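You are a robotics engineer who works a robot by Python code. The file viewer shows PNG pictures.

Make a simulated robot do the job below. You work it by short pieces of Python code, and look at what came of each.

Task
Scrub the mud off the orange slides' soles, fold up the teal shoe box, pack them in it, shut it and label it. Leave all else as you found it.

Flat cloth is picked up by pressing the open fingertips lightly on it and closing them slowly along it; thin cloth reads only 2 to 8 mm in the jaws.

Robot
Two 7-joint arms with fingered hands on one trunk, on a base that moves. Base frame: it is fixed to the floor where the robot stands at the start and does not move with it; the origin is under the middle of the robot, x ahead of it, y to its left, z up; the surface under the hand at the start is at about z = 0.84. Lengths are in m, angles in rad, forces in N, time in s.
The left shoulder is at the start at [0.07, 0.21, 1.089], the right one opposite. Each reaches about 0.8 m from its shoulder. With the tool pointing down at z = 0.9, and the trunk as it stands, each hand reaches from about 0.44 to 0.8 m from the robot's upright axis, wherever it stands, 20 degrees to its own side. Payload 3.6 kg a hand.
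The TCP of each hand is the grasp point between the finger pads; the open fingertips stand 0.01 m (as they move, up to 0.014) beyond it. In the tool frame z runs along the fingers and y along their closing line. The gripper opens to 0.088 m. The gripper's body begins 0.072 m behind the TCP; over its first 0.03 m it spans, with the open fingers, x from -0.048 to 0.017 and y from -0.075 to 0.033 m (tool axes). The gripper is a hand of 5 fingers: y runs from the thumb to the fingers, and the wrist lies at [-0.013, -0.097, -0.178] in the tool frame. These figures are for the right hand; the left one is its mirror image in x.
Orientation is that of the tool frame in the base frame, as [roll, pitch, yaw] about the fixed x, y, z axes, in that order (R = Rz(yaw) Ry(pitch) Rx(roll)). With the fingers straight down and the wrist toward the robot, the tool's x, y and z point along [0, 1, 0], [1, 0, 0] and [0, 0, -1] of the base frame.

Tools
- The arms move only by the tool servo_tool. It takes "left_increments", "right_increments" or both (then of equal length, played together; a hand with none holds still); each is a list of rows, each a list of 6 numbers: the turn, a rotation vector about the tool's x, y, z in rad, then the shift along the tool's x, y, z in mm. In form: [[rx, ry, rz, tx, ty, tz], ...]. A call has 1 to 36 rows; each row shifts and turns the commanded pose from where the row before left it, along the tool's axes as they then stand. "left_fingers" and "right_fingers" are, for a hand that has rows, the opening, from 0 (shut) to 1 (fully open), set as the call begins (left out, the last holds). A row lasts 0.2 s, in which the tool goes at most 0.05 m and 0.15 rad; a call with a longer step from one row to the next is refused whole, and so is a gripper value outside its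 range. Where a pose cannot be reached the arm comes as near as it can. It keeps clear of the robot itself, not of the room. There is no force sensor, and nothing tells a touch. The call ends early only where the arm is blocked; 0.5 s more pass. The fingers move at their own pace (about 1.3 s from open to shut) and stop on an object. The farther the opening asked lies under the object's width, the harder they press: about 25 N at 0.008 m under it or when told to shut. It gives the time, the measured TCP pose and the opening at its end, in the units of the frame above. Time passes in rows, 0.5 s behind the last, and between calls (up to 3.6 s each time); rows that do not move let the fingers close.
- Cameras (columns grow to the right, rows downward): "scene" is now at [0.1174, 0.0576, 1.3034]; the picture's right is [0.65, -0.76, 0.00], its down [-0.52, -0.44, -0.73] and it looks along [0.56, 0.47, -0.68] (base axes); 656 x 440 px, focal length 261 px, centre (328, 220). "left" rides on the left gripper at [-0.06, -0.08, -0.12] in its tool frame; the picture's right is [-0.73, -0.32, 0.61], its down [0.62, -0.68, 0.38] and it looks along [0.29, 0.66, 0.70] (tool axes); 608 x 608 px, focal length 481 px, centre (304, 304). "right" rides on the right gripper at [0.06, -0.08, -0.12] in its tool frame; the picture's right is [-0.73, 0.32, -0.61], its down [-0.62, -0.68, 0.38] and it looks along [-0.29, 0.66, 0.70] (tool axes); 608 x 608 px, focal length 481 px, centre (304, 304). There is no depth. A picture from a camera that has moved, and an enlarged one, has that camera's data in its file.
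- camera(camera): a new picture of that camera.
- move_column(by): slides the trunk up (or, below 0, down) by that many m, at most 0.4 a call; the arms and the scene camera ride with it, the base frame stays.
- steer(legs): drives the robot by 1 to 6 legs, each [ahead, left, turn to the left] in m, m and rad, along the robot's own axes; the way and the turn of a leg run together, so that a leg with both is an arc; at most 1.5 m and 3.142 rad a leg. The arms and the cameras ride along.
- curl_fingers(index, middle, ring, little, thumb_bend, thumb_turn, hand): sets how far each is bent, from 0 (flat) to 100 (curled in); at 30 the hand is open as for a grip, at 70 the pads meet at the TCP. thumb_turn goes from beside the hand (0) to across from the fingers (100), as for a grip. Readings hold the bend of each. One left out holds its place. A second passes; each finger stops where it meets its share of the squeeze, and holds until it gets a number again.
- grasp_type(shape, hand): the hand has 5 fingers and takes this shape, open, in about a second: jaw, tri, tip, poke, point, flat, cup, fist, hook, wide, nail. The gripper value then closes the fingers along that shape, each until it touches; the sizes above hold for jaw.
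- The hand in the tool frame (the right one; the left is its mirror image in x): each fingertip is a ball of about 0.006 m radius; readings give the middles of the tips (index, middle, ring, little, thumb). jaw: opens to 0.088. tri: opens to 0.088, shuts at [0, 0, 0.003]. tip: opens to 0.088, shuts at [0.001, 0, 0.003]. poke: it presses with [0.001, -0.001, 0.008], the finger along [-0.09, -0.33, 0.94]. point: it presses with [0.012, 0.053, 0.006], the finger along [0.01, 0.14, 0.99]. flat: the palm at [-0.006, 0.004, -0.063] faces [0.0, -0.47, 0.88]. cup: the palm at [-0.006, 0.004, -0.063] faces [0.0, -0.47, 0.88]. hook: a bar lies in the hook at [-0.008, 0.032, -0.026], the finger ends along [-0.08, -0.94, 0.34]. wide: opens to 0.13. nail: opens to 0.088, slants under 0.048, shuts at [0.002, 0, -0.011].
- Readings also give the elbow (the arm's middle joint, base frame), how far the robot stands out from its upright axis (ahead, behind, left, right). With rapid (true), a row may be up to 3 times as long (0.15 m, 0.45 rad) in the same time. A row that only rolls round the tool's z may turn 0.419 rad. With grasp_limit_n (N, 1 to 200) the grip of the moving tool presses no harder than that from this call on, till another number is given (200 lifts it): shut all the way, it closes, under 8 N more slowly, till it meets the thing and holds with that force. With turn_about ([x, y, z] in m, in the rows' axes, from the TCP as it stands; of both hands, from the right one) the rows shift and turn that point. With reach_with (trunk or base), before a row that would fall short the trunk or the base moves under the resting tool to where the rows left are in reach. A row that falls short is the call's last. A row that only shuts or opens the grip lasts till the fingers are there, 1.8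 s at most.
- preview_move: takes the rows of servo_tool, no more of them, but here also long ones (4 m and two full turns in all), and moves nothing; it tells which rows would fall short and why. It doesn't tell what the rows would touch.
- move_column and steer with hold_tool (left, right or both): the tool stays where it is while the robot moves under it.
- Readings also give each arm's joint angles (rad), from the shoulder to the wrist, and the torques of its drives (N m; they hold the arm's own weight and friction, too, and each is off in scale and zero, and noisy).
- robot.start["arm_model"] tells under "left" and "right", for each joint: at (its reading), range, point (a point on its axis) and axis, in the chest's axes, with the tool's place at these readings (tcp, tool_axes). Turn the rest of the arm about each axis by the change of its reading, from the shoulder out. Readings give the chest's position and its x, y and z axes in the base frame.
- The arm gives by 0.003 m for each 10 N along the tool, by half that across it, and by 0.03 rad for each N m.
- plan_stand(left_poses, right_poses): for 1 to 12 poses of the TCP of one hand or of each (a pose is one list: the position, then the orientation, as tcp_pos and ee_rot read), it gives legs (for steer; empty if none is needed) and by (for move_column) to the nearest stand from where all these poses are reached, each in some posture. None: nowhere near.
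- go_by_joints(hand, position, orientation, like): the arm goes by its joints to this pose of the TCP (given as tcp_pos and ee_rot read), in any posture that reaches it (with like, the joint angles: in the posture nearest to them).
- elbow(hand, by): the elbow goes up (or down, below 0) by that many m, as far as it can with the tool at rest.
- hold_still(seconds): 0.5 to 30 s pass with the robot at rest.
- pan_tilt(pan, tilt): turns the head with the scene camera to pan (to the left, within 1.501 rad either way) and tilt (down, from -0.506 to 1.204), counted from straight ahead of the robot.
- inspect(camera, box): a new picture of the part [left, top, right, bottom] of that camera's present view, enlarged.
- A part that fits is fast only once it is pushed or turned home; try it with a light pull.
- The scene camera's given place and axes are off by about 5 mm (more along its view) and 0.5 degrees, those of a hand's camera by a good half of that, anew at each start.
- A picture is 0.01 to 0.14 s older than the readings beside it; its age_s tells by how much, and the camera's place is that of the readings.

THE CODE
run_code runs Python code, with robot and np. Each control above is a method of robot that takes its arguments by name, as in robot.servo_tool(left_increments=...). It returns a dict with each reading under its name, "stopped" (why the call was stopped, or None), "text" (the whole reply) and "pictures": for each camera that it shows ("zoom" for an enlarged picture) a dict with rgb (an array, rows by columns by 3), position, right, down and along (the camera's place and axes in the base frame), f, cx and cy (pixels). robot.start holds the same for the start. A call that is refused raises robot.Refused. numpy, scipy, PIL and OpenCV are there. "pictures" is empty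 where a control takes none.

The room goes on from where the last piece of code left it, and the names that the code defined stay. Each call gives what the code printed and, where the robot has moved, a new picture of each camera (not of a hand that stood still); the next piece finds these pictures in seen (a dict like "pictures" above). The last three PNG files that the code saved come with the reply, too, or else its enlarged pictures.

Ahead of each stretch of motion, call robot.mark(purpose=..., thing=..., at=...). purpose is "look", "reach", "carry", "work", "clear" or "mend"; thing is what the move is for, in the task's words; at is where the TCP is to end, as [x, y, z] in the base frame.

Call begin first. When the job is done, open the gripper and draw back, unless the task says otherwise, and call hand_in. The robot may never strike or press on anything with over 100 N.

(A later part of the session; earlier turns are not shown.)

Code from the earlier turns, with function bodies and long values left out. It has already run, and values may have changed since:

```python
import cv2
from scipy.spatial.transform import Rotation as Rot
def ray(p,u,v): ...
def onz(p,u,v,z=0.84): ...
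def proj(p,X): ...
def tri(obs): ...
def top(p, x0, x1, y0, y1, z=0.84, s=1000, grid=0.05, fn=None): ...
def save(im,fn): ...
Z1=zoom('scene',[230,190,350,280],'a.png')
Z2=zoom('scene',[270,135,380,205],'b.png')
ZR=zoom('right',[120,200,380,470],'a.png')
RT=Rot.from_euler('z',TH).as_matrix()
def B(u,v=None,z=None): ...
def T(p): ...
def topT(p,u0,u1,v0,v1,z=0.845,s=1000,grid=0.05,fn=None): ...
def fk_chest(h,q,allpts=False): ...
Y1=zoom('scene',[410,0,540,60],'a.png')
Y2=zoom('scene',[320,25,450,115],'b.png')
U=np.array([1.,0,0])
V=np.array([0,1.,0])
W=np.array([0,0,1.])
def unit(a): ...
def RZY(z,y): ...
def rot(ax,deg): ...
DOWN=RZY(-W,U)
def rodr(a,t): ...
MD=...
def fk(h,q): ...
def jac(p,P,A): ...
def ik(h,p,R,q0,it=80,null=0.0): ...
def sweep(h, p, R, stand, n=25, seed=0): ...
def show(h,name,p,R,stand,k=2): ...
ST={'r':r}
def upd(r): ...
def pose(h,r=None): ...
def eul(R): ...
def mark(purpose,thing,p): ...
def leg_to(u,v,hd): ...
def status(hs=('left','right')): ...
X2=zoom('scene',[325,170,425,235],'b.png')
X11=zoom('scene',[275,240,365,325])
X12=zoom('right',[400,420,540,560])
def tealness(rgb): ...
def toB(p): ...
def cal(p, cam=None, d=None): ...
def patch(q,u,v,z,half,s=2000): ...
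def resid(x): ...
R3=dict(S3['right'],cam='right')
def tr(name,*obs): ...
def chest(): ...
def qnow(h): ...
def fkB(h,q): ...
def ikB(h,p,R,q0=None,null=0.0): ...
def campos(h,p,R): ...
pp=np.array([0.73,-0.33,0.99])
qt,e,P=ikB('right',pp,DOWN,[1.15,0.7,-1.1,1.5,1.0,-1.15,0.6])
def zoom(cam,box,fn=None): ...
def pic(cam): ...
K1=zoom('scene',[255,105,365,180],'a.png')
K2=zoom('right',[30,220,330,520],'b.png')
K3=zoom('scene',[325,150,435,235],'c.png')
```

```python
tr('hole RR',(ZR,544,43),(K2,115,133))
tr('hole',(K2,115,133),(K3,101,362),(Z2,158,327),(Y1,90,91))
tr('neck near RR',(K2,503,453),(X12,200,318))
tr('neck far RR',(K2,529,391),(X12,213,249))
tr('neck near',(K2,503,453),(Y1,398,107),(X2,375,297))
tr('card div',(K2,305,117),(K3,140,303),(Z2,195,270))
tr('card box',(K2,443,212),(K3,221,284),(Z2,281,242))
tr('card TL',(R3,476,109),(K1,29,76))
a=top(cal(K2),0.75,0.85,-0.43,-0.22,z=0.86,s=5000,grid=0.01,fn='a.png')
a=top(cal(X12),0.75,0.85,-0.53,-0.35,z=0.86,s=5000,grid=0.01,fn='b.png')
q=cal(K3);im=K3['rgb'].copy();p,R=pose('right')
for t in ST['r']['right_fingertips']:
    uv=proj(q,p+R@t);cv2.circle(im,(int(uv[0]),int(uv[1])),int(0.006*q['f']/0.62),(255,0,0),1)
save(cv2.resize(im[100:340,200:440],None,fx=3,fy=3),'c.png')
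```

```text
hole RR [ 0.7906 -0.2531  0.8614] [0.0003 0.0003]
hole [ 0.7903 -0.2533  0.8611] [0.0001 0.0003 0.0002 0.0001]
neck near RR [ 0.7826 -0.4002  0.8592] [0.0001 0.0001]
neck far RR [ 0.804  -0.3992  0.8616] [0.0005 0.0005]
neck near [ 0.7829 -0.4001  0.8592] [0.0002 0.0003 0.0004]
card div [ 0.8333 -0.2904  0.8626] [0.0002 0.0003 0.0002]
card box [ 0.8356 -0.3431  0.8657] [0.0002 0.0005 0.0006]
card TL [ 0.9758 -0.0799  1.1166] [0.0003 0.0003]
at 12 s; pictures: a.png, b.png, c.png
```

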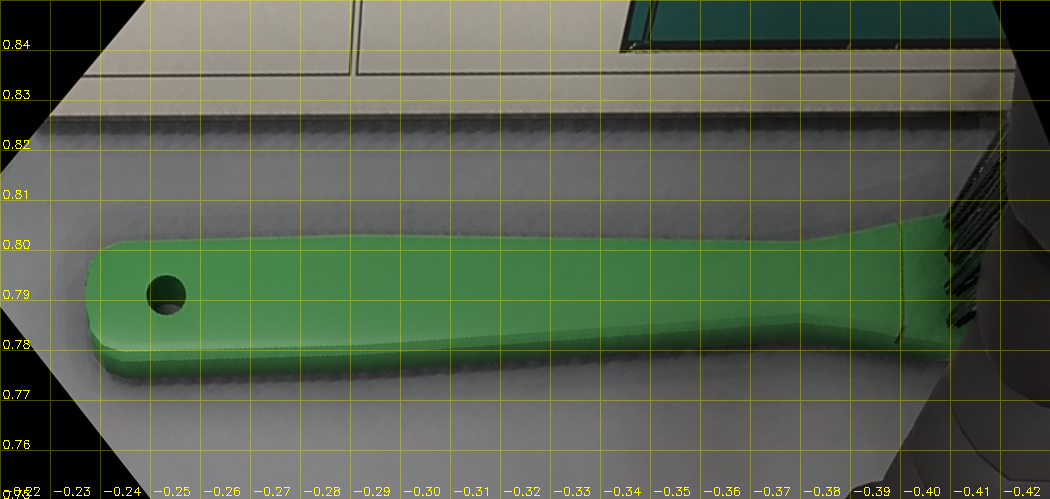

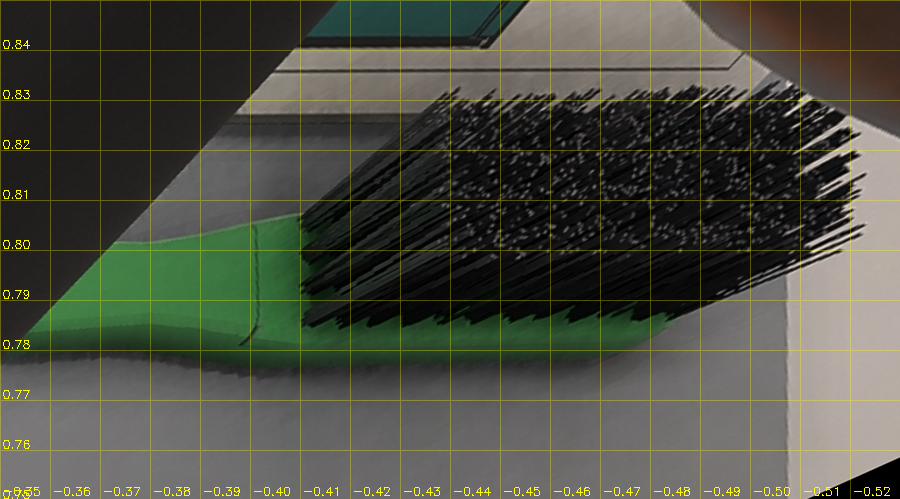

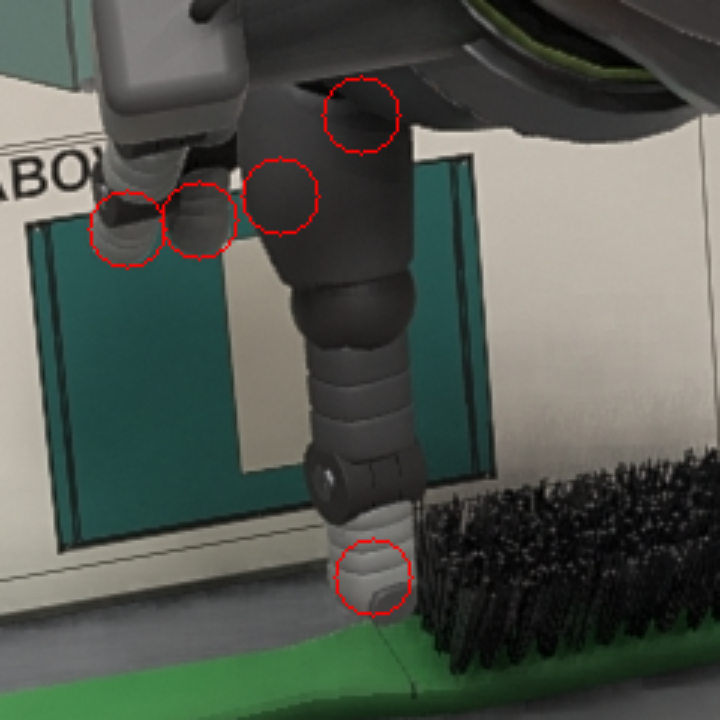

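```python
from scipy.interpolate import CubicHermiteSpline,PchipInterpolator
CMD={h:pose(h) for h in('left','right')}
CMD['right']=(pp.copy(),DOWN.copy())
def ang(R0,R1): return np.linalg.norm(Rot.from_matrix(R0.T@R1).as_rotvec())
def samples(start,wps,vmax=0.034,wmax=0.10):
    P=[start[0]];Rs=[start[1]];ts=[0]
    for w in wps:
        p=np.array(w[0],float) if w[0] is not None else P[-1];R=w[1] if w[1] is not None else Rs[-1]
        n=w[2] if len(w)>2 and w[2] else max(1,int(np.ceil(max(np.linalg.norm(p-P[-1])/vmax,ang(Rs[-1],R)/wmax))))
        P.append(p);Rs.append(R);ts.append(ts[-1]+n)
    Rm=Rot.from_matrix(np.array(Rs)).mean().as_matrix()
    Y=np.array([np.r_[p,Rot.from_matrix(R@Rm.T).as_rotvec()] for p,R in zip(P,Rs)]);ts=np.array(ts,float)
    D=PchipInterpolator(ts,Y).derivative()(ts);D[0]=0.35*(Y[1]-Y[0])/(ts[1]-ts[0]);D[-1]=0.25*(Y[-1]-Y[-2])/(ts[-1]-ts[-2])
    S=CubicHermiteSpline(ts,Y,D)(np.arange(1,ts[-1]+1))
    return [(s[:3],Rot.from_rotvec(s[3:]).as_matrix()@Rm) for s in S]
def rows_of(start,S):
    rows=[];p0,R0=start
    for p,R in S:
        rows.append([float(a) for a in np.r_[Rot.from_matrix(R0.T@R).as_rotvec(),1000*R0.T@(p-p0)]]);p0,R0=p,R
    return rows
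def build(left=None,right=None,raw=False,start=None):
    start=start or CMD
    S={h:(list(w) if raw else samples(start[h],w)) for h,w in(('left',left),('right',right)) if w is not None}
    n=max(len(s) for s in S.values())
    for h in S: S[h]+=[S[h][-1]]*(n-len(S[h]))
    return S
def simq(h,S,q0=None,verbose=True):
    q=qnow(h) if q0 is None else q0;lo,hi=MD[h]['rng'].T;worst=0;els=[];mg=9
    for p,R in S:
        q,e,P=ikB(h,p,R,q);worst=max(worst,e);els.append(P[3]);mg=min(mg,(q-lo).min(),(hi-q).min())
    els=np.array(els)
    if verbose: print(' sim',h,'err %.4f margin %.2f'%(worst,mg),'q',np.round(q,2),'elbow v %.2f..%.2f zmin %.2f'%(els[:,1].min(),els[:,1].max(),els[:,2].min()))
    return q
def go(left=None,right=None,lf=None,rf=None,dry=False,raw=False,quiet=False,**kw):
    S=build(left,right,raw);rows={h:rows_of(CMD[h],S[h]) for h in S}
    for h in rows:
        a=np.array(rows[h]);mt=np.linalg.norm(a[:,3:],axis=1).max();mr=np.linalg.norm(a[:,:3],axis=1).max()
        if dry: print(h,len(a),'rows, max',round(mt,1),round(mr,3));simq(h,S[h])
        if not dry and not kw.get('rapid'): assert mt<=50 and mr<=0.15,(h,mt,mr)
    n=len(next(iter(rows.values())))
    if dry:
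        if n<=36: print(robot.preview_move(**{h+'_increments':rows[h] for h in rows})['text'].split('\n')[0])
        return S
    for i in range(0,n,36):
        a={h+'_increments':rows[h][i:i+36] for h in rows}
        if lf is not None: a['left_fingers']=float(lf)
        if rf is not None: a['right_fingers']=float(rf)
        r=upd(robot.servo_tool(**a,**kw))
        if r['stopped']:
            for h in S: CMD[h]=pose(h)
            break
        for h in S: CMD[h]=S[h][min(i+36,n)-1]
    if not quiet:
        for h in S:
            p,R=pose(h);print(h,'t',r['clock'],'at',p,'dev mm',np.round(1000*(p-CMD[h][0]),1),'deg',np.round(np.degrees(Rot.from_matrix(R@CMD[h][1].T).as_rotvec()),1),'open',r[h+'_opening'],'q',r[h+'_joint angles'],'el',np.round(T(r[h+'_elbow']),2),'tq',r[h+'_joint torques'])
    return r
def tips(h):
    p,R=pose(h);return np.array(ST['r'][h+'_fingertips'])@R.T+p
RP=rot(V,-4)@DOWN
print(RP[:,2])
RLH=RZY(-V,U)
LW=[([0.58,0.20,1.08],rot(U,-45)@DOWN,9)]
go(left=LW,right=[([0.772,-0.32,0.915],RP,5),([0.788,-0.32,0.882],RP,4)],dry=True)
print((rot(U,-45)@DOWN)[:,2]);
```

```text
[ 0.0698  0.     -0.9976]
left 9 rows, max 34.3 0.117
 sim left err 0.0000 margin 0.37 q [ 0.82  1.51 -0.77  2.04  1.87 -0.7   0.65] elbow v 0.42..0.45 zmin 1.18
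right 9 rows, max 21.4 0.019
 sim right err 0.0002 margin 0.20 q [ 1.08  0.64 -1.13  1.18  0.79 -0.91  0.6 ] elbow v -0.48..-0.44 zmin 1.07
every row is in reach
[ 0.     -0.7071 -0.7071]
at 12 s; pictures: scene
```

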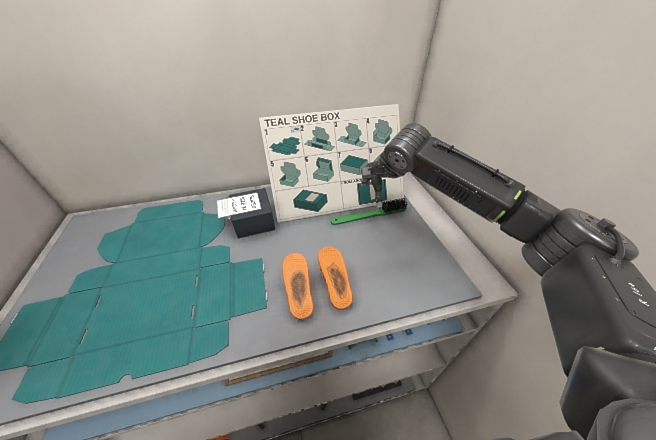

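```python
mark('reach','brush',[0.792,-0.32,0.861])
go(right=[([0.772,-0.32,0.915],RP,5),([0.789,-0.32,0.882],RP,4)],rf=0.40)
print(tips('right'),ST['r']['right_fingertips'])
K8=zoom('scene',[330,160,420,235],'a.png')
K9=zoom('right',[100,200,420,520],'b.png')
```

```text
right t 13.9 at [ 0.7882 -0.3194  0.8816] dev mm [-0.8  0.6 -0.4] deg [-0.1  0.2  0.2] open 0.0362 q [1.068, 0.641, -1.11, 1.189, 0.78, -0.92, 0.581] el [ 0.4  -0.44  1.07] tq [13.67, 1.27, 4.43, 2.33, -0.29, 0.49, 0.07]
[[ 0.8125 -0.3139  0.8802]
 [ 0.8122 -0.3286  0.8806]
 [ 0.8114 -0.3429  0.8834]
 [ 0.8129 -0.3543  0.8936]
 [ 0.7642 -0.3189  0.8778]] [[0.0055, 0.0241, 0.003], [-0.0092, 0.0238, 0.0026], [-0.0236, 0.0232, -0.0002], [-0.035, 0.0253, -0.0103], [0.0006, -0.0242, 0.0022]]
at 14 s; pictures: scene, right, a.png, b.png
```

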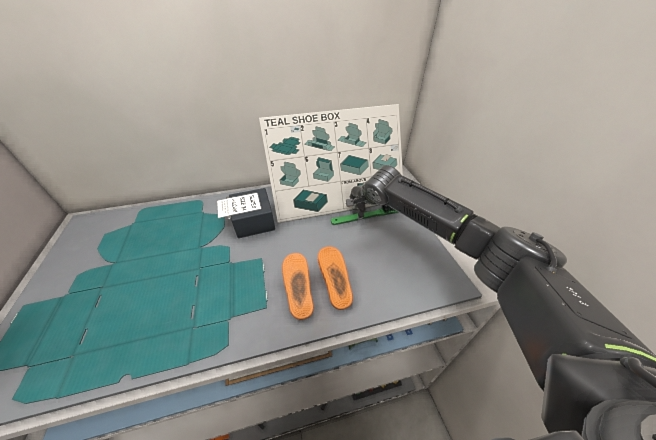

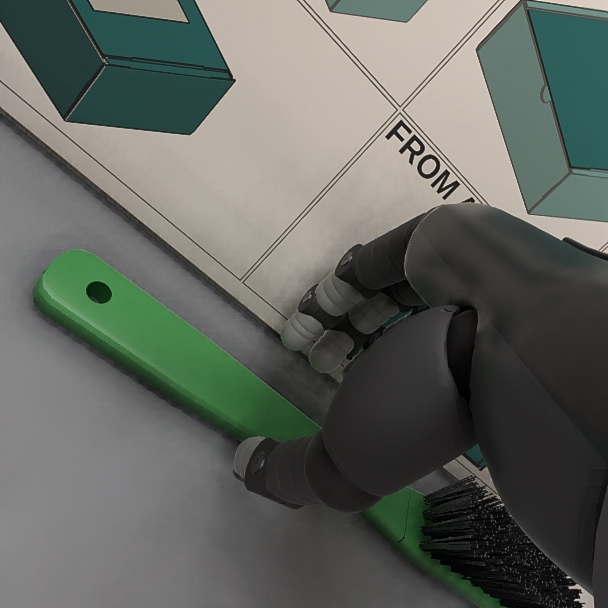

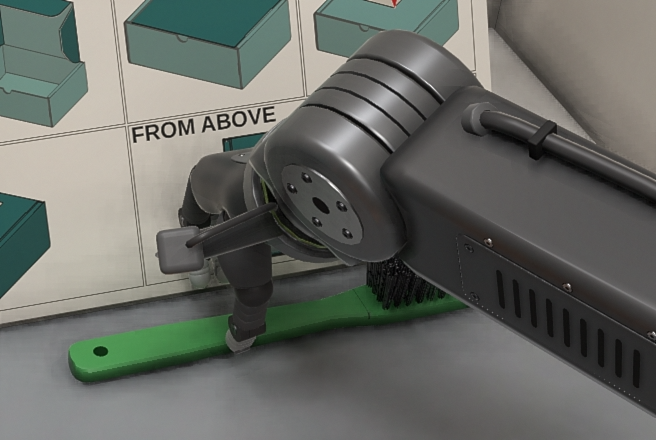

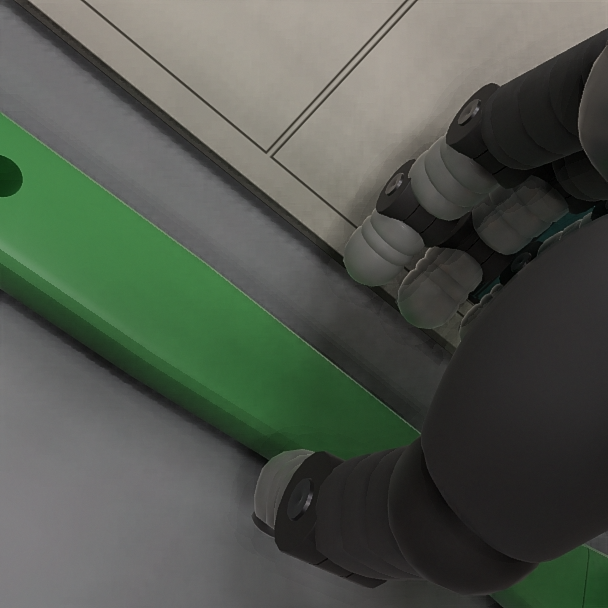

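```python
K10=pic('right')
tr('hole',(K10,99,292),(K2,115,133),(ZR,544,43))
tr('card div',(K10,243,281),(K2,305,117))
RP=rot(V,-2)@DOWN
go(right=[([0.7922,-0.32,0.859],RP,3)])
print(tips('right'))
go(right=[(None,None,1)],rf=0.0)
print(tips('right'),ST['r']['right_bend'])
BRUSH_HOME=pose('right');BRUSH_CMD=CMD['right']
K11=pic('right')
mark('carry','brush',[0.64,-0.10,1.12])
go(right=[([0.785,-0.32,0.895],RP,3)])
```

```text
hole [ 0.7898 -0.2529  0.8615] [0.0011 0.0006 0.0008]
card div [ 0.8361 -0.291   0.8584] [0.0002 0.0002]
right t 15.0 at [ 0.7904 -0.3199  0.8616] dev mm [-1.8  0.1  2.6] deg [-0.1  0.2  0.2] open 0.0363 q [1.065, 0.59, -1.112, 1.079, 0.815, -0.895, 0.518] el [ 0.41 -0.43  1.07] tq [10.93, 1.17, 1.55, 1.06, -0.03, -0.09, -0.09]
[[ 0.8146 -0.3143  0.8594]
 [ 0.8143 -0.329   0.8598]
 [ 0.8137 -0.3434  0.8626]
 [ 0.8155 -0.3547  0.8728]
 [ 0.7666 -0.3188  0.859 ]]
right t 16.7 at [ 0.79   -0.3196  0.862 ] dev mm [-2.2  0.4  3. ] deg [-0.1  0.4  0.2] open 0.0142 q [1.066, 0.59, -1.114, 1.077, 0.817, -0.899, 0.517] el [ 0.41 -0.42  1.07] tq [10.99, 0.74, 1.97, 1.04, -0.14, 0.18, 0.03]
[[ 0.7999 -0.314   0.8596]
 [ 0.799  -0.3297  0.8596]
 [ 0.7989 -0.3421  0.8622]
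 [ 0.7958 -0.3554  0.8728]
 [ 0.7685 -0.3197  0.8585]] [66.0, 68.0, 68.0, 71.0, 58.0, 100.0]
right t 17.8 at [ 0.786  -0.3186  0.8944] dev mm [ 1.   1.4 -0.6] deg [-0.1  0.1  0.2] open 0.009 q [1.089, 0.642, -1.091, 1.196, 0.817, -0.983, 0.552] el [ 0.41 -0.44  1.08] tq [15.41, 2.13, 5.02, 2.88, -0.14, 0.36, 0.01]
at 18 s; pictures: scene, right
```

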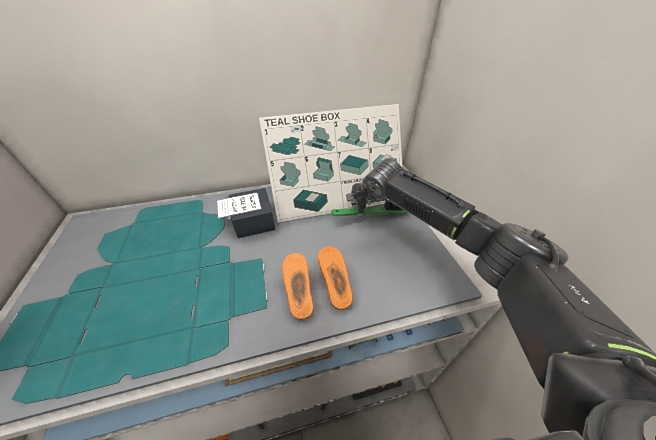

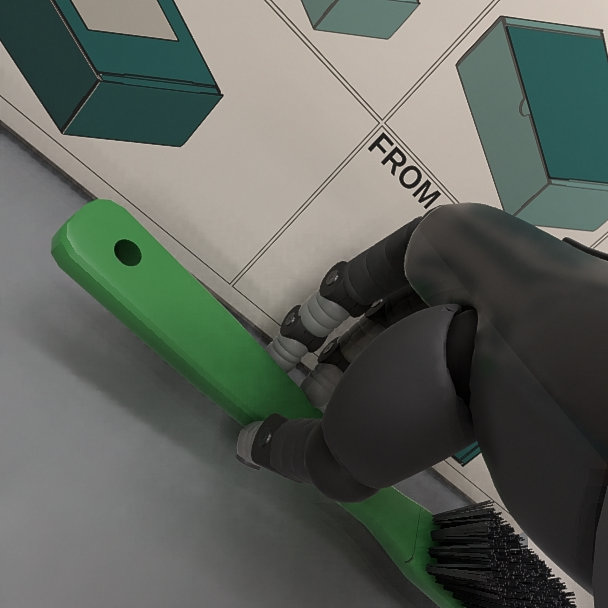

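```python
print(ST['r']['right_fingertips'],ST['r']['right_bend'])
K12=zoom('right',[180,280,380,480],'a.png')
K13=zoom('scene',[325,170,415,230],'b.png')
K14=pic('right')
save(K11['rgb'],'c.png')
```

```text
[[0.0071, 0.0106, 0.004], [-0.0112, 0.0089, 0.0036], [-0.0225, 0.0063, -0.0013], [-0.0358, 0.006, -0.0106], [0.0001, -0.0197, 0.0028]] [65.0, 67.0, 70.0, 71.0, 58.0, 100.0]
at 18 s; pictures: a.png, b.png, c.png
```

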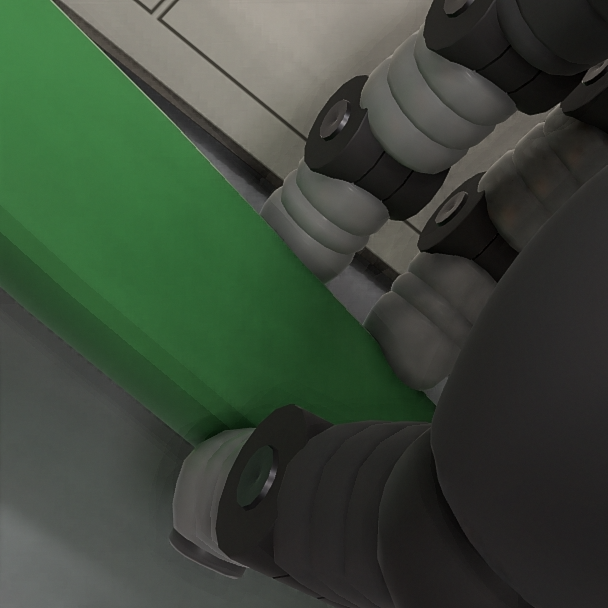

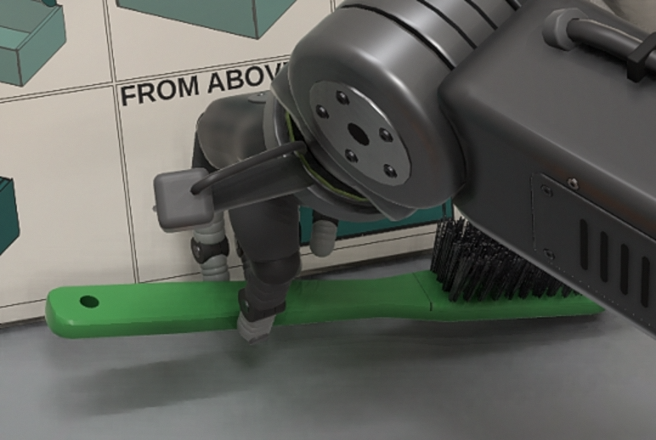

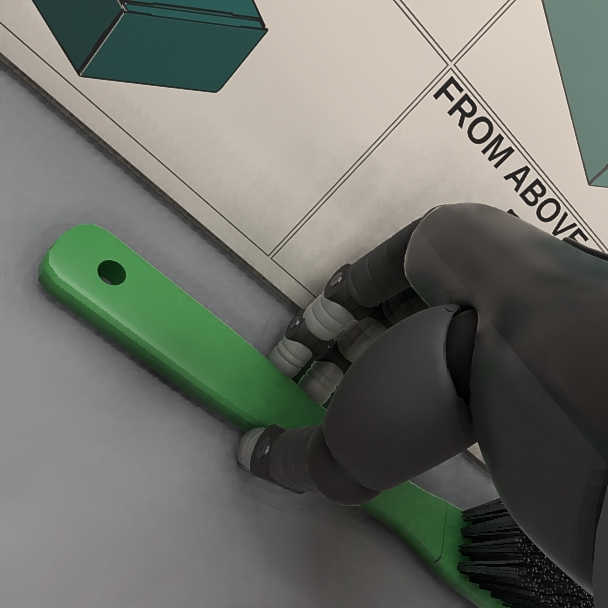

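```python
p,R=pose('right')
h1=tr('hole',(K14,127,253),(K13,90,302));n1=tr('neck near',(K14,410,561),(K13,431,308));n2=tr('neck far',(K14,418,508),(K13,424,273))
print((h1-p)@R,(n1-p)@R,(n2-p)@R)
```

```text
hole [ 0.7814 -0.2533  0.9037] [0.0002 0.0002]
neck near [ 0.7693 -0.3982  0.8793] [0.0002 0.0002]
neck far [ 0.7956 -0.4068  0.8729] [0.0014 0.0014]
[ 0.0654 -0.004  -0.0096] [-0.0794 -0.0174  0.0147] [-0.0881  0.0087  0.022 ]
at 18 s; pictures: none, as the robot has not moved
```

```python
print((rot(U,80)@DOWN))
RW=[([0.76,-0.315,0.95],rot(U,14)@DOWN,4),([0.72,-0.28,1.03],rot(U,38)@DOWN,5)]
go(left=LW,right=RW,dry=True)
go(left=LW,right=RW,lf=0.62)
print(ST['r']['right_fingertips'])
```

```text
[[ 0.      1.      0.    ]
 [ 0.1736  0.      0.9848]
 [ 0.9848  0.     -0.1736]]
left 9 rows, max 34.3 0.117
 sim left err 0.0000 margin 0.37 q [ 0.82  1.51 -0.77  2.04  1.87 -0.71  0.65] elbow v 0.42..0.45 zmin 1.18
right 9 rows, max 23.6 0.103
 sim right err 0.0000 margin 0.38 q [ 1.    0.88 -0.79  1.54  1.4  -0.99  0.65] elbow v -0.50..-0.44 zmin 1.08
every row is in reach
left t 20.2 at [0.5788 0.2008 1.0779] dev mm [-1.2  0.8 -2.1] deg [ 0.  -0.1  0.2] open 0.0556 q [0.815, 1.527, -0.768, 2.051, 1.869, -0.691, 0.656] el [0.21 0.45 1.18] tq [4.5, 7.65, 5.89, 0.44, 0.08, 0.94, 0.0]
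right t 20.2 at [ 0.7211 -0.2807  1.0307] dev mm [ 1.1 -0.7  0.7] deg [-0.2  0.1 -0.2] open 0.0095 q [0.993, 0.892, -0.784, 1.545, 1.405, -0.993, 0.651] el [ 0.36 -0.5   1.09] tq [12.4, 3.75, 5.51, 2.62, 0.23, 0.67, -0.02]
[[0.0004, 0.0124, 0.0034], [-0.0118, 0.007, 0.0018], [-0.0226, 0.0011, -0.0014], [-0.0358, 0.006, -0.0106], [0.0019, -0.0196, 0.0034]]
at 20 s; pictures: scene, right, left
```

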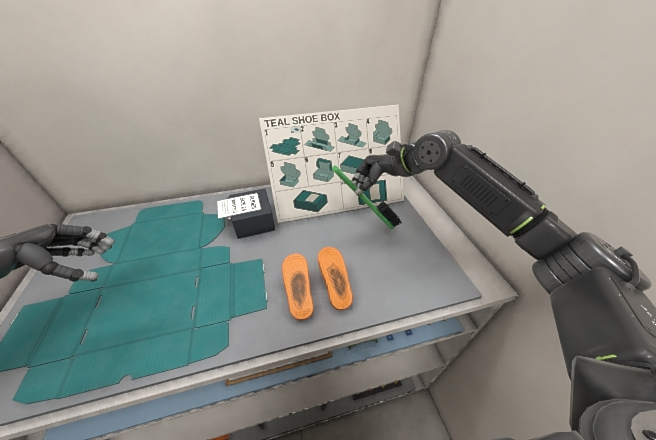

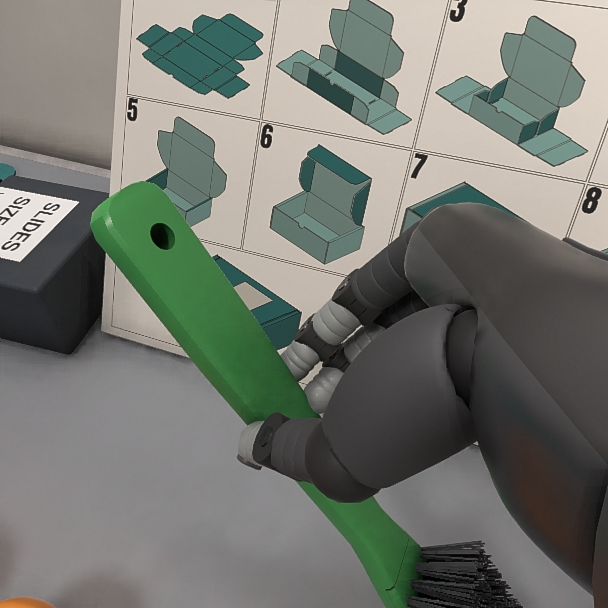

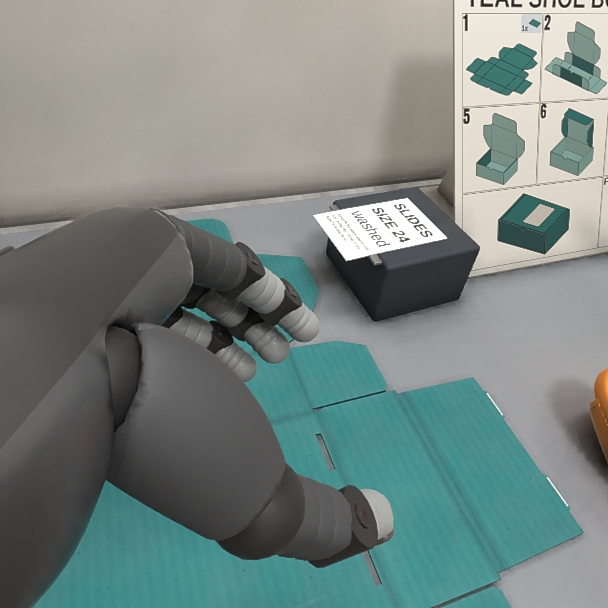

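```python
L1=zoom('scene',[320,150,420,240],'a.png');L2=pic('right');L3=pic('left');L4=zoom('left',[430,0,608,290],'b.png')
```

```text
at 20 s; pictures: a.png, b.png
```

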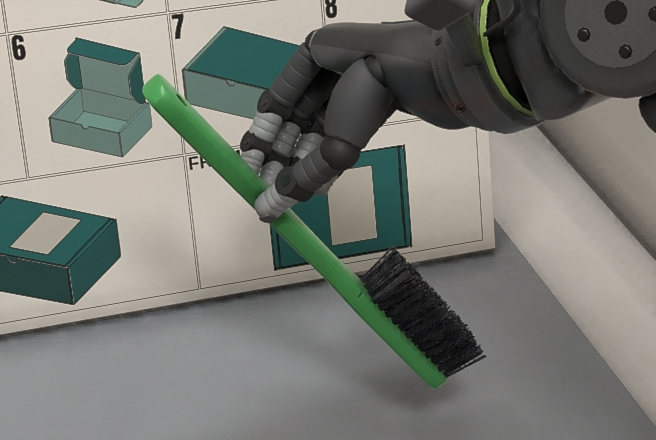

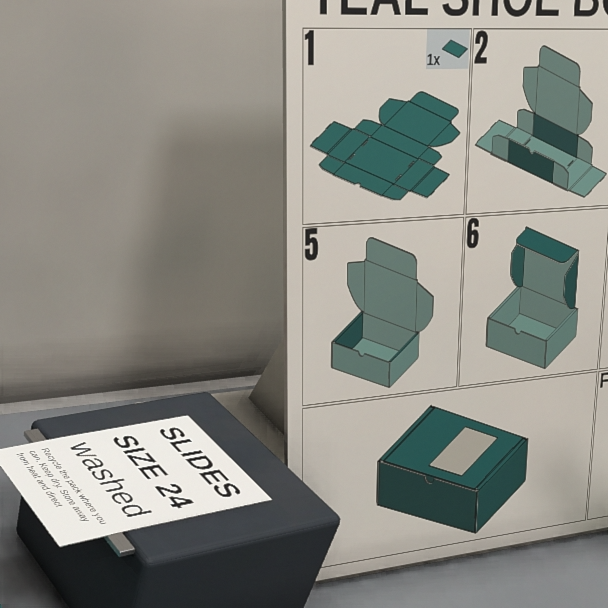

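```python
p,R=pose('right')
h1=tr('hole',(L2,162,236),(L1,181,97));n1=tr('neck near',(L2,389,589),(L1,358,295))
print((h1-p)@R,(n1-p)@R)
RW=[([0.66,-0.13,1.14],rot(U,70)@DOWN,9)]
LW=[([0.645,-0.05,1.035],RZY(-V,U),9)]
go(left=LW,right=RW,dry=True)
go(left=LW,right=RW)
print(ST['r']['right_fingertips'])
upd(robot.pan_tilt(pan=-0.08,tilt=0.75))
M1=zoom('scene',[260,110,420,270],'a.png');M2=pic('right');M3=pic('left')
```

```text
hole [ 0.727  -0.2398  1.079 ] [0.001 0.001]
neck near [ 0.6925 -0.3288  0.9676] [0.0004 0.0004]
[ 0.0619  0.0057 -0.0132] [-0.0768 -0.0283  0.0204]
left 9 rows, max 39.2 0.117
 sim left err 0.0001 margin 0.46 q [ 0.71  0.75 -0.99  1.83  1.56 -0.09  0.99] elbow v 0.34..0.45 zmin 1.02
right 9 rows, max 29.2 0.084
 sim right err 0.0000 margin 0.43 q [ 0.91  0.78 -0.69  1.91  1.31 -0.76  1.27] elbow v -0.50..-0.48 zmin 1.06
every row is in reach
left t 23.4 at [ 0.6429 -0.051   1.033 ] dev mm [-2.1 -1.  -2. ] deg [ 0.1  0.4 -0. ] open 0.0556 q [0.689, 0.742, -0.958, 1.85, 1.377, -0.11, 1.166] el [0.34 0.34 1.01] tq [7.17, 2.79, 5.29, 5.07, -0.03, 0.89, 0.01]
right t 23.4 at [ 0.6594 -0.1321  1.1408] dev mm [-0.6 -2.1  0.8] deg [0.1 0.2 0.1] open 0.009 q [0.913, 0.794, -0.688, 1.92, 1.319, -0.756, 1.281] el [ 0.36 -0.48  1.07] tq [11.6, 2.51, 4.81, 2.21, 0.06, 0.84, 0.02]
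[[0.0031, 0.0118, 0.0034], [-0.0108, 0.0095, 0.0037], [-0.022, -0.0005, -0.0009], [-0.0358, 0.006, -0.0106], [-0.005, -0.0179, 0.0023]]
at 25 s; pictures: scene, right, left, a.png
```

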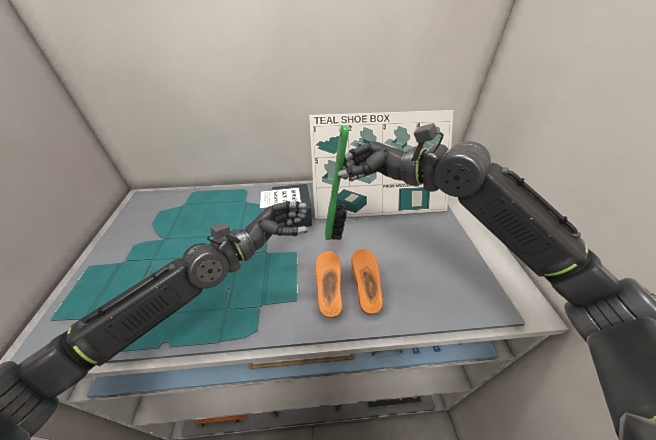

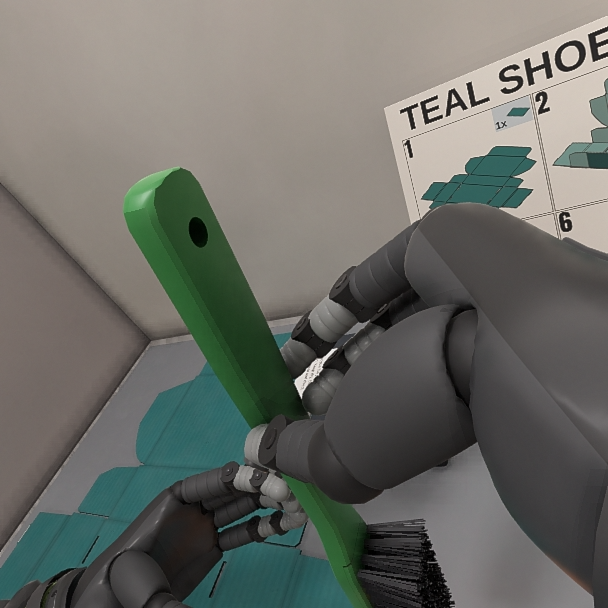

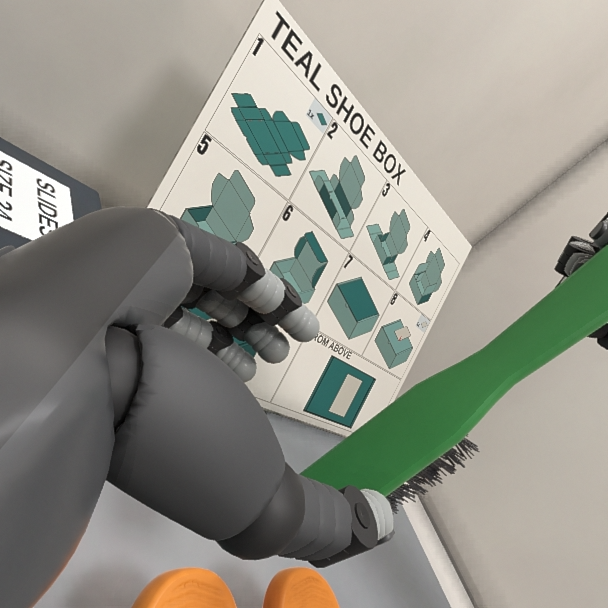

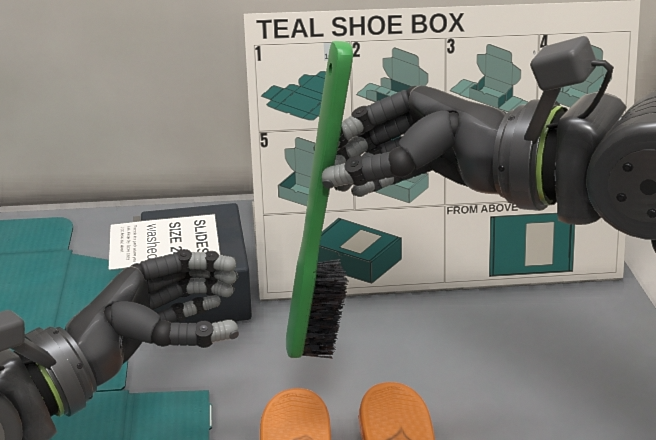

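```python
from scipy.optimize import minimize
BS=[(-0.016,0.007),(-0.010,0.0115),(0.04,0.0122),(0.127,0.0087),(0.147,0.0125),(0.16,0.0142),(0.222,0.0142),(0.232,0.010)]
BT=0.0115
def bsec(s,hw,c=0.0025): return np.array([[s,a*(hw-c*i),-(BT/2)+b*(BT/2-c*(1-i))] for a in(1,-1) for b in(1,-1) for i in(0,1)])
BSEC=[bsec(*b) for b in BS]
def green(rgb):
    f=rgb.astype(float)+3;return (f[...,1]>1.35*f[...,0])&(f[...,1]>1.3*f[...,2])
def brender(q,o,M):
    im=np.zeros(q['rgb'].shape[:2],np.uint8);uv=[proj(q,s@M.T+o)-0.5 for s in BSEC]
    for a,b in zip(uv,uv[1:]): cv2.fillConvexPoly(im,cv2.convexHull((np.vstack([a,b])*16).astype(np.int32)),1,shift=4)
    return im>0
def bfit(ps,o,M,fn='a.png'):
    qs=[cal(p) for p in ps];G=[green(p['rgb']) for p in ps]
    def pz(x):
        M2=Rot.from_rotvec(x[3:]*0.02).as_matrix()@M;c=np.array([0.12,0,0]);return o+M@c+x[:3]*0.001-M2@c,M2
    sc=[(np.linalg.norm(o+M@[0.12,0,0]-q['position'])/q['f'])**2*1e6 for q in qs]
    def cost(x):
        o2,M2=pz(x);c=0
        for q,g,s in zip(qs,G,sc):
            m=brender(q,o2,M2);c+=s*((g&~m).sum()+0.25*(m&~g).sum())
        return c
    x=np.zeros(6)
    for st in(6,2.5,1):
        x=minimize(cost,x,method='Nelder-Mead',options=dict(initial_simplex=np.vstack([x,x+st*np.eye(6)]),maxfev=450,xatol=0.1,fatol=0.5)).x
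    o2,M2=pz(x);out=[]
    for q in qs:
        im=q['rgb'].copy();cs,_=cv2.findContours(brender(q,o2,M2).astype(np.uint8),cv2.RETR_EXTERNAL,cv2.CHAIN_APPROX_NONE);cv2.drawContours(im,cs,-1,(255,0,0),1)
        cv2.circle(im,tuple(int(a) for a in proj(q,o2)),3,(255,255,0),1)
        for s in(0.153,0.237):
            for w in(-.015,.015): cv2.circle(im,tuple(int(a) for a in proj(q,o2+M2@[s,w,0.024])),3,(0,255,255),1)
        out.append(cv2.resize(im,(int(im.shape[1]*500/im.shape[0]),500)))
    save(np.hstack(out),fn);print('cost',cost(x),'hole',o2,'\naxis',M2[:,0],'bristles',M2[:,2]);return o2,M2
M0=np.stack([-W,np.cross(-V,-W),-V],1)
bo,bM=bfit([M1,M2,M3],np.array([0.665,-0.125,1.205]),M0)
```

```text
cost 924.0441361692135 hole [ 0.6594 -0.1385  1.2017] 
axis [-0.0893  0.1244 -0.9882] bristles [-0.0045 -0.9922 -0.1245]
at 25 s; pictures: a.png
```

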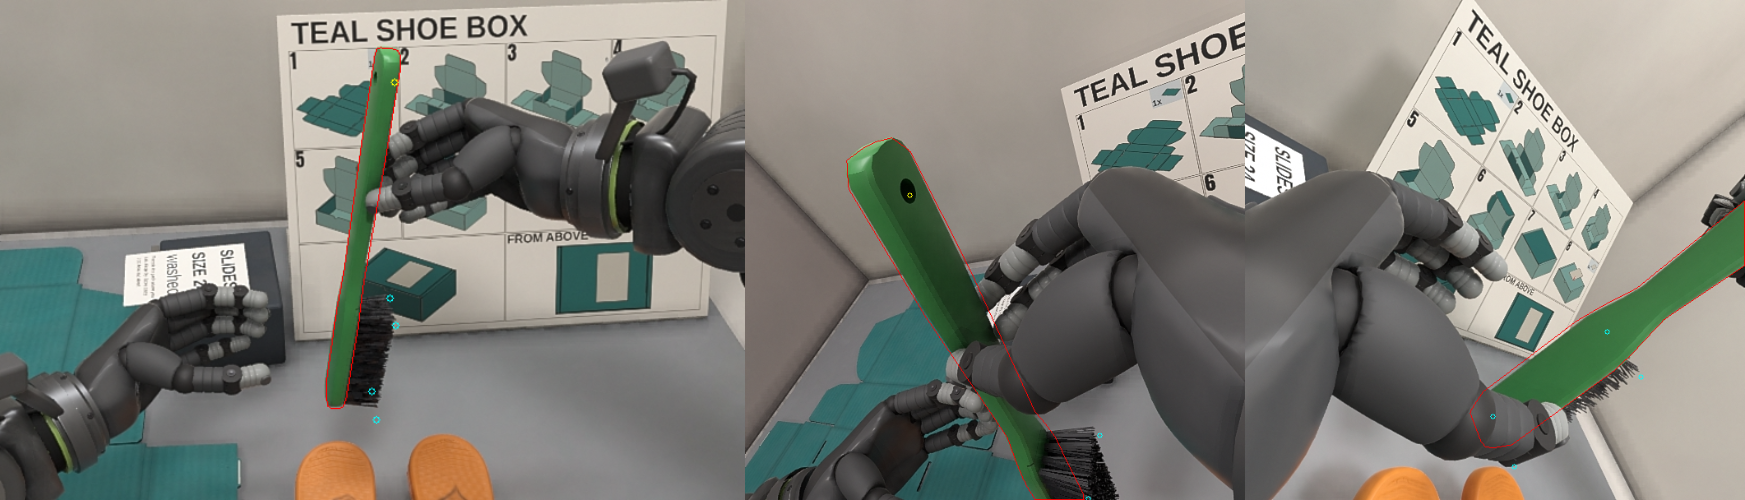

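```python
RL=np.stack([bM[:,0],np.cross(bM[:,2],bM[:,0]),bM[:,2]],1)
pL=bo+bM@[0.178,0,-0.0075]
print(pL,RL)
mark('reach','brush',pL)
go(left=[(pL-0.03*RL[:,2],RL,2),(pL+[0.001,0,0.0015],RL,3)],lf=0.55)
N1=zoom('scene',[290,150,380,250],'a.png');N2=zoom('left',[200,260,500,560],'b.png')
print(tips('left'),(tips('left')-bo)@bM)
```

```text
[ 0.6435 -0.109   1.0267] [[-0.0893  0.996  -0.0045]
 [ 0.1244  0.0066 -0.9922]
 [-0.9882 -0.0892 -0.1245]]
left t 26.0 at [ 0.6417 -0.1092  1.028 ] dev mm [-2.8 -0.2 -0.2] deg [ 0.2  0.2 -0.1] open 0.0482 q [0.609, 0.49, -0.778, 1.861, 0.878, -0.503, 1.494] el [0.35 0.28 0.97] tq [7.92, 1.0, 4.02, 6.09, 0.0, 0.87, 0.02]
[[ 0.6713 -0.1134  1.0293]
 [ 0.6718 -0.1106  1.017 ]
 [ 0.6706 -0.1057  1.002 ]
 [ 0.6701 -0.0945  0.9905]
 [ 0.6106 -0.1128  1.0303]] [[ 0.1724  0.0274 -0.0035]
 [ 0.1849  0.0291 -0.0048]
 [ 0.2005  0.0293 -0.0078]
 [ 0.2132  0.0298 -0.0174]
 [ 0.1769 -0.0331 -0.004 ]]
at 26 s; pictures: scene, left, a.png, b.png
```

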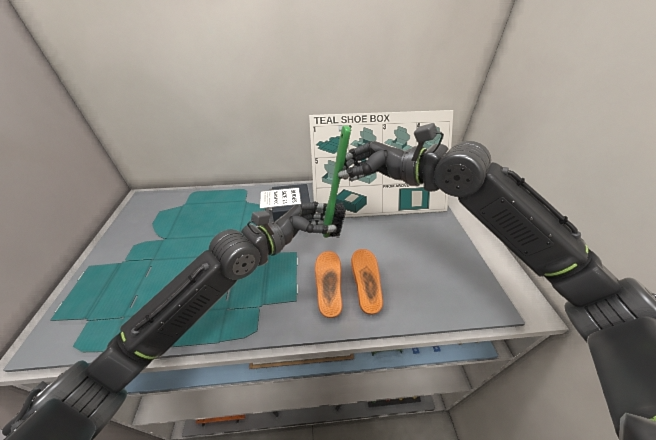

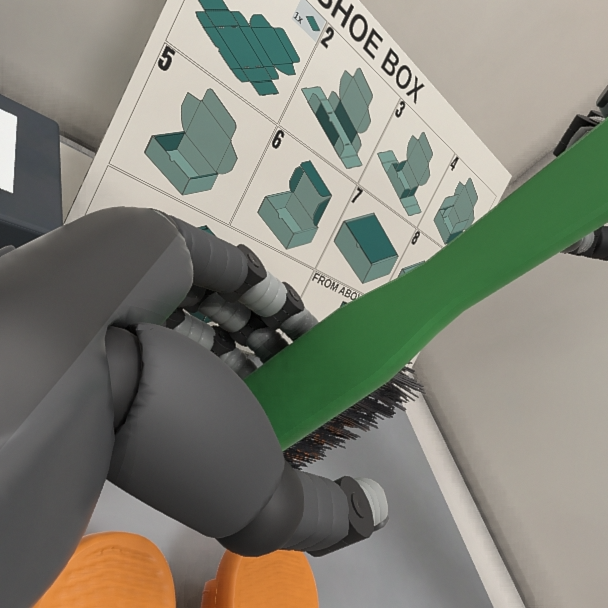

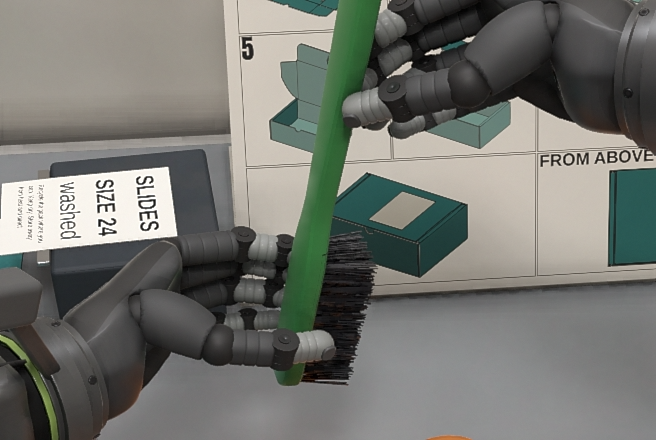

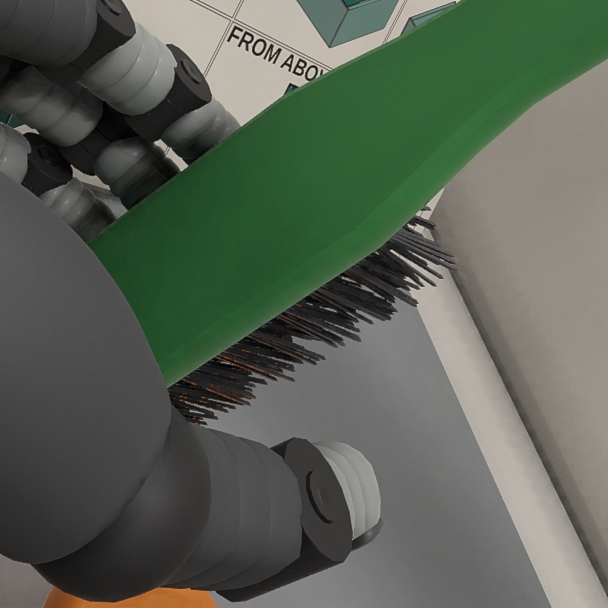

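```python
go(left=[(None,None,1)],lf=0.0)
print((tips('left')-bo)@bM,ST['r']['left_bend'],ST['r']['left_fingertips'])
N1=zoom('scene',[290,110,390,250]);N2=pic('left');N3=pic('right')
bo,bM=bfit([N1,N2,N3],bo,bM)
print((tips('left')-bo)@bM)
```

```text
left t 28.9 at [ 0.6418 -0.1077  1.0277] dev mm [-2.7  1.2 -0.5] deg [ 0.3 -0.  -0.2] open 0.025 q [0.609, 0.494, -0.78, 1.861, 0.881, -0.496, 1.489] el [0.35 0.27 0.97] tq [7.33, 1.47, 4.18, 5.37, 0.05, 0.98, 0.06]
[[ 0.1723  0.0193 -0.0061]
 [ 0.1857  0.0202 -0.0068]
 [ 0.1999  0.0202 -0.009 ]
 [ 0.213   0.017  -0.0186]
 [ 0.1779 -0.0153 -0.007 ]] [56.0, 56.0, 56.0, 60.0, 62.0, 100.0] [[-0.005, 0.021, 0.0027], [0.0084, 0.0219, 0.002], [0.0226, 0.0219, -0.0001], [0.0357, 0.0187, -0.0096], [0.0005, -0.0136, 0.0019]]
cost 924.2936713719159 hole [ 0.6609 -0.1396  1.2016] 
axis [-0.0979  0.1527 -0.9834] bristles [ 0.0591 -0.9855 -0.1589]
[[ 0.1725  0.0194 -0.0009]
 [ 0.1859  0.0204 -0.0012]
 [ 0.2001  0.0207 -0.003 ]
 [ 0.2134  0.0183 -0.0124]
 [ 0.1783 -0.015  -0.0039]]
at 29 s; pictures: scene, left, a.png
```

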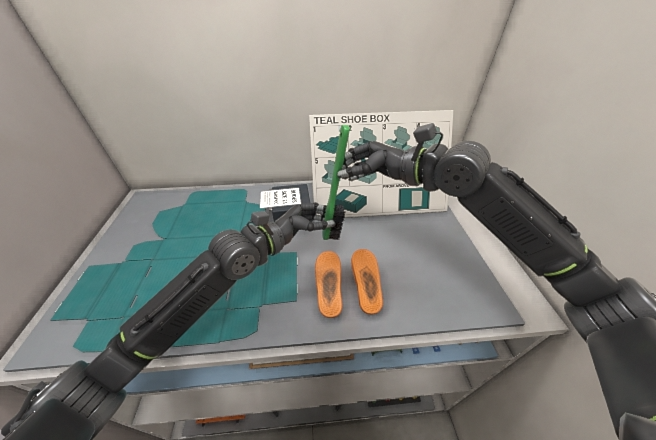

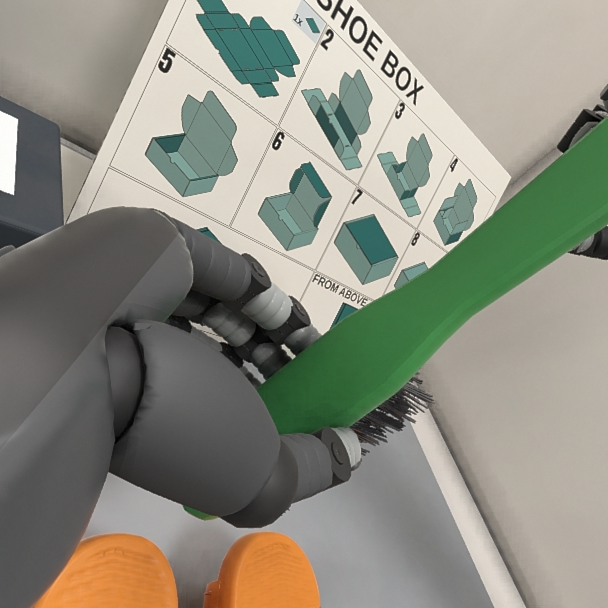

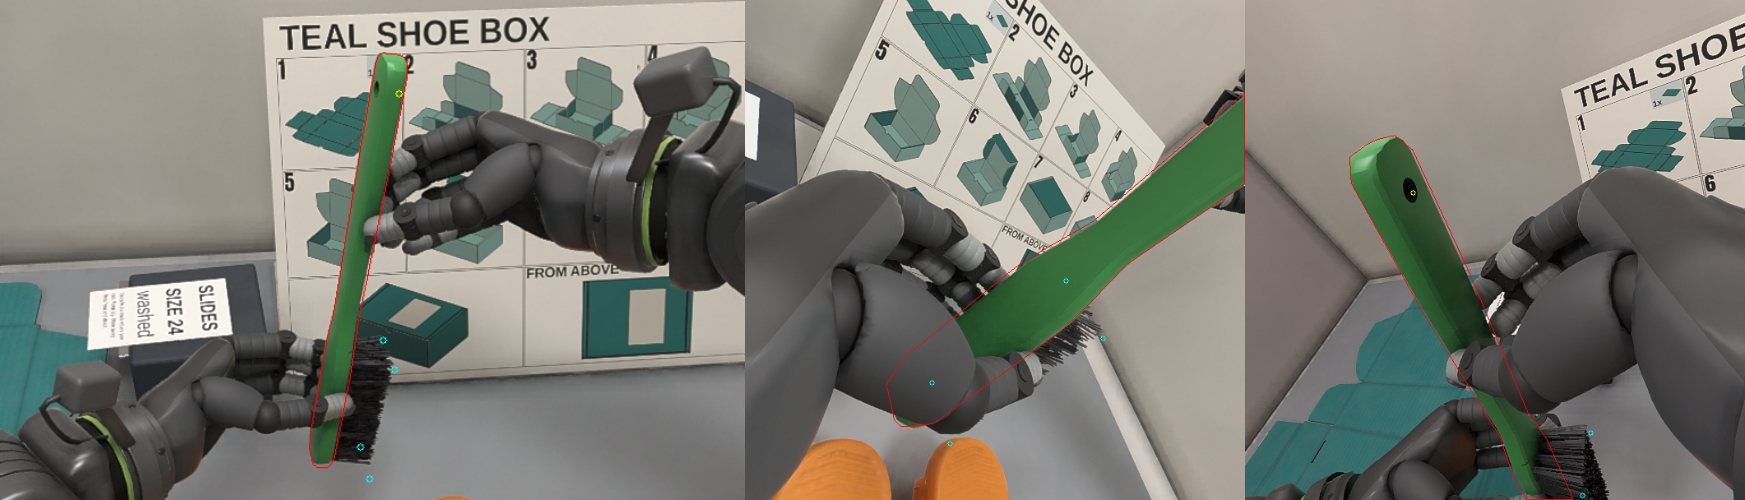

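```python
N4=zoom('scene',[300,240,400,325])
def planeview(q,c,n,e1,l0,l1,w,s=2000):
    e1=unit(e1-n*(e1@n));e2=np.cross(n,e1)
    a=l1-(np.arange(int((l1-l0)*s))+.5)/s;b=w-(np.arange(int(2*w*s))+.5)/s
    X=c+a[:,None,None]*e1+b[None,:,None]*e2
    uv=proj(q,X).astype(np.float32)
    return cv2.remap(np.ascontiguousarray(q['rgb']),uv[...,0]-0.5,uv[...,1]-0.5,cv2.INTER_LINEAR)
def nvec(pitch,roll): return unit([-np.tan(np.radians(pitch)),-np.tan(np.radians(roll)),1])
SOLE={}
for name,c0,views in(('A',np.array([0.565,-0.097,0.889]),[ZR,Z1,Y2,X11,N4]),('B',np.array([0.565,-0.192,0.889]),[ZR,Z1,Y2,X11,N4])):
    qs=[cal(p) for p in views]
    def cost(x):
        n=nvec(x[1],x[2]);I=[]
        for q in qs:
            g=planeview(q,c0+[0,0,x[0]*0.001],n,U,-0.045,0.045,0.021)[...,0].astype(np.float32);g=cv2.GaussianBlur(g,(0,0),1.5)-cv2.GaussianBlur(g,(0,0),10);I.append((g-g.mean())/g.std())
        return -np.mean([np.mean(I[0]*i) for i in I[1:]])
    s=minimize(cost,[0,22,0],method='Nelder-Mead',options=dict(initial_simplex=np.array([[0,22,0],[2,22,0],[0,25,0],[0,22,4.]])))
    print(name,s.x,s.fun);SOLE[name]=(c0+[0,0,s.x[0]*0.001],nvec(s.x[1],s.x[2]))
def soleimg(name,views,fn=None):
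    c,n=SOLE[name];out=[]
    for p in views:
        im=planeview(cal(p),c,n,U,-0.08,0.12,0.045,s=3000).copy()
        for k in range(-8,13,2): cv2.line(im,(0,int((0.12-k*0.01)*3000)),(14,int((0.12-k*0.01)*3000)),(255,255,0),1);cv2.putText(im,str(k),(16,int((0.12-k*0.01)*3000)+4),0,0.4,(255,255,0),1)
        for k in range(-4,5): cv2.line(im,(int((0.045-k*0.01)*3000),590),(int((0.045-k*0.01)*3000),600-(25 if k==0 else 0)),(255,255,0),1)
        out.append(im)
    im=np.hstack(out)
    if fn: save(im,fn)
    return im
soleimg('A',[ZR,Y2,X11,N4],'a.png');soleimg('B',[ZR,Y2,X11,N4],'b.png');
```

```text
A [-1.3163 21.6734  1.5376] -0.8978496789932251
B [-1.7928 23.1948  9.4741] -0.9033355116844177
at 29 s; pictures: a.png, b.png
```

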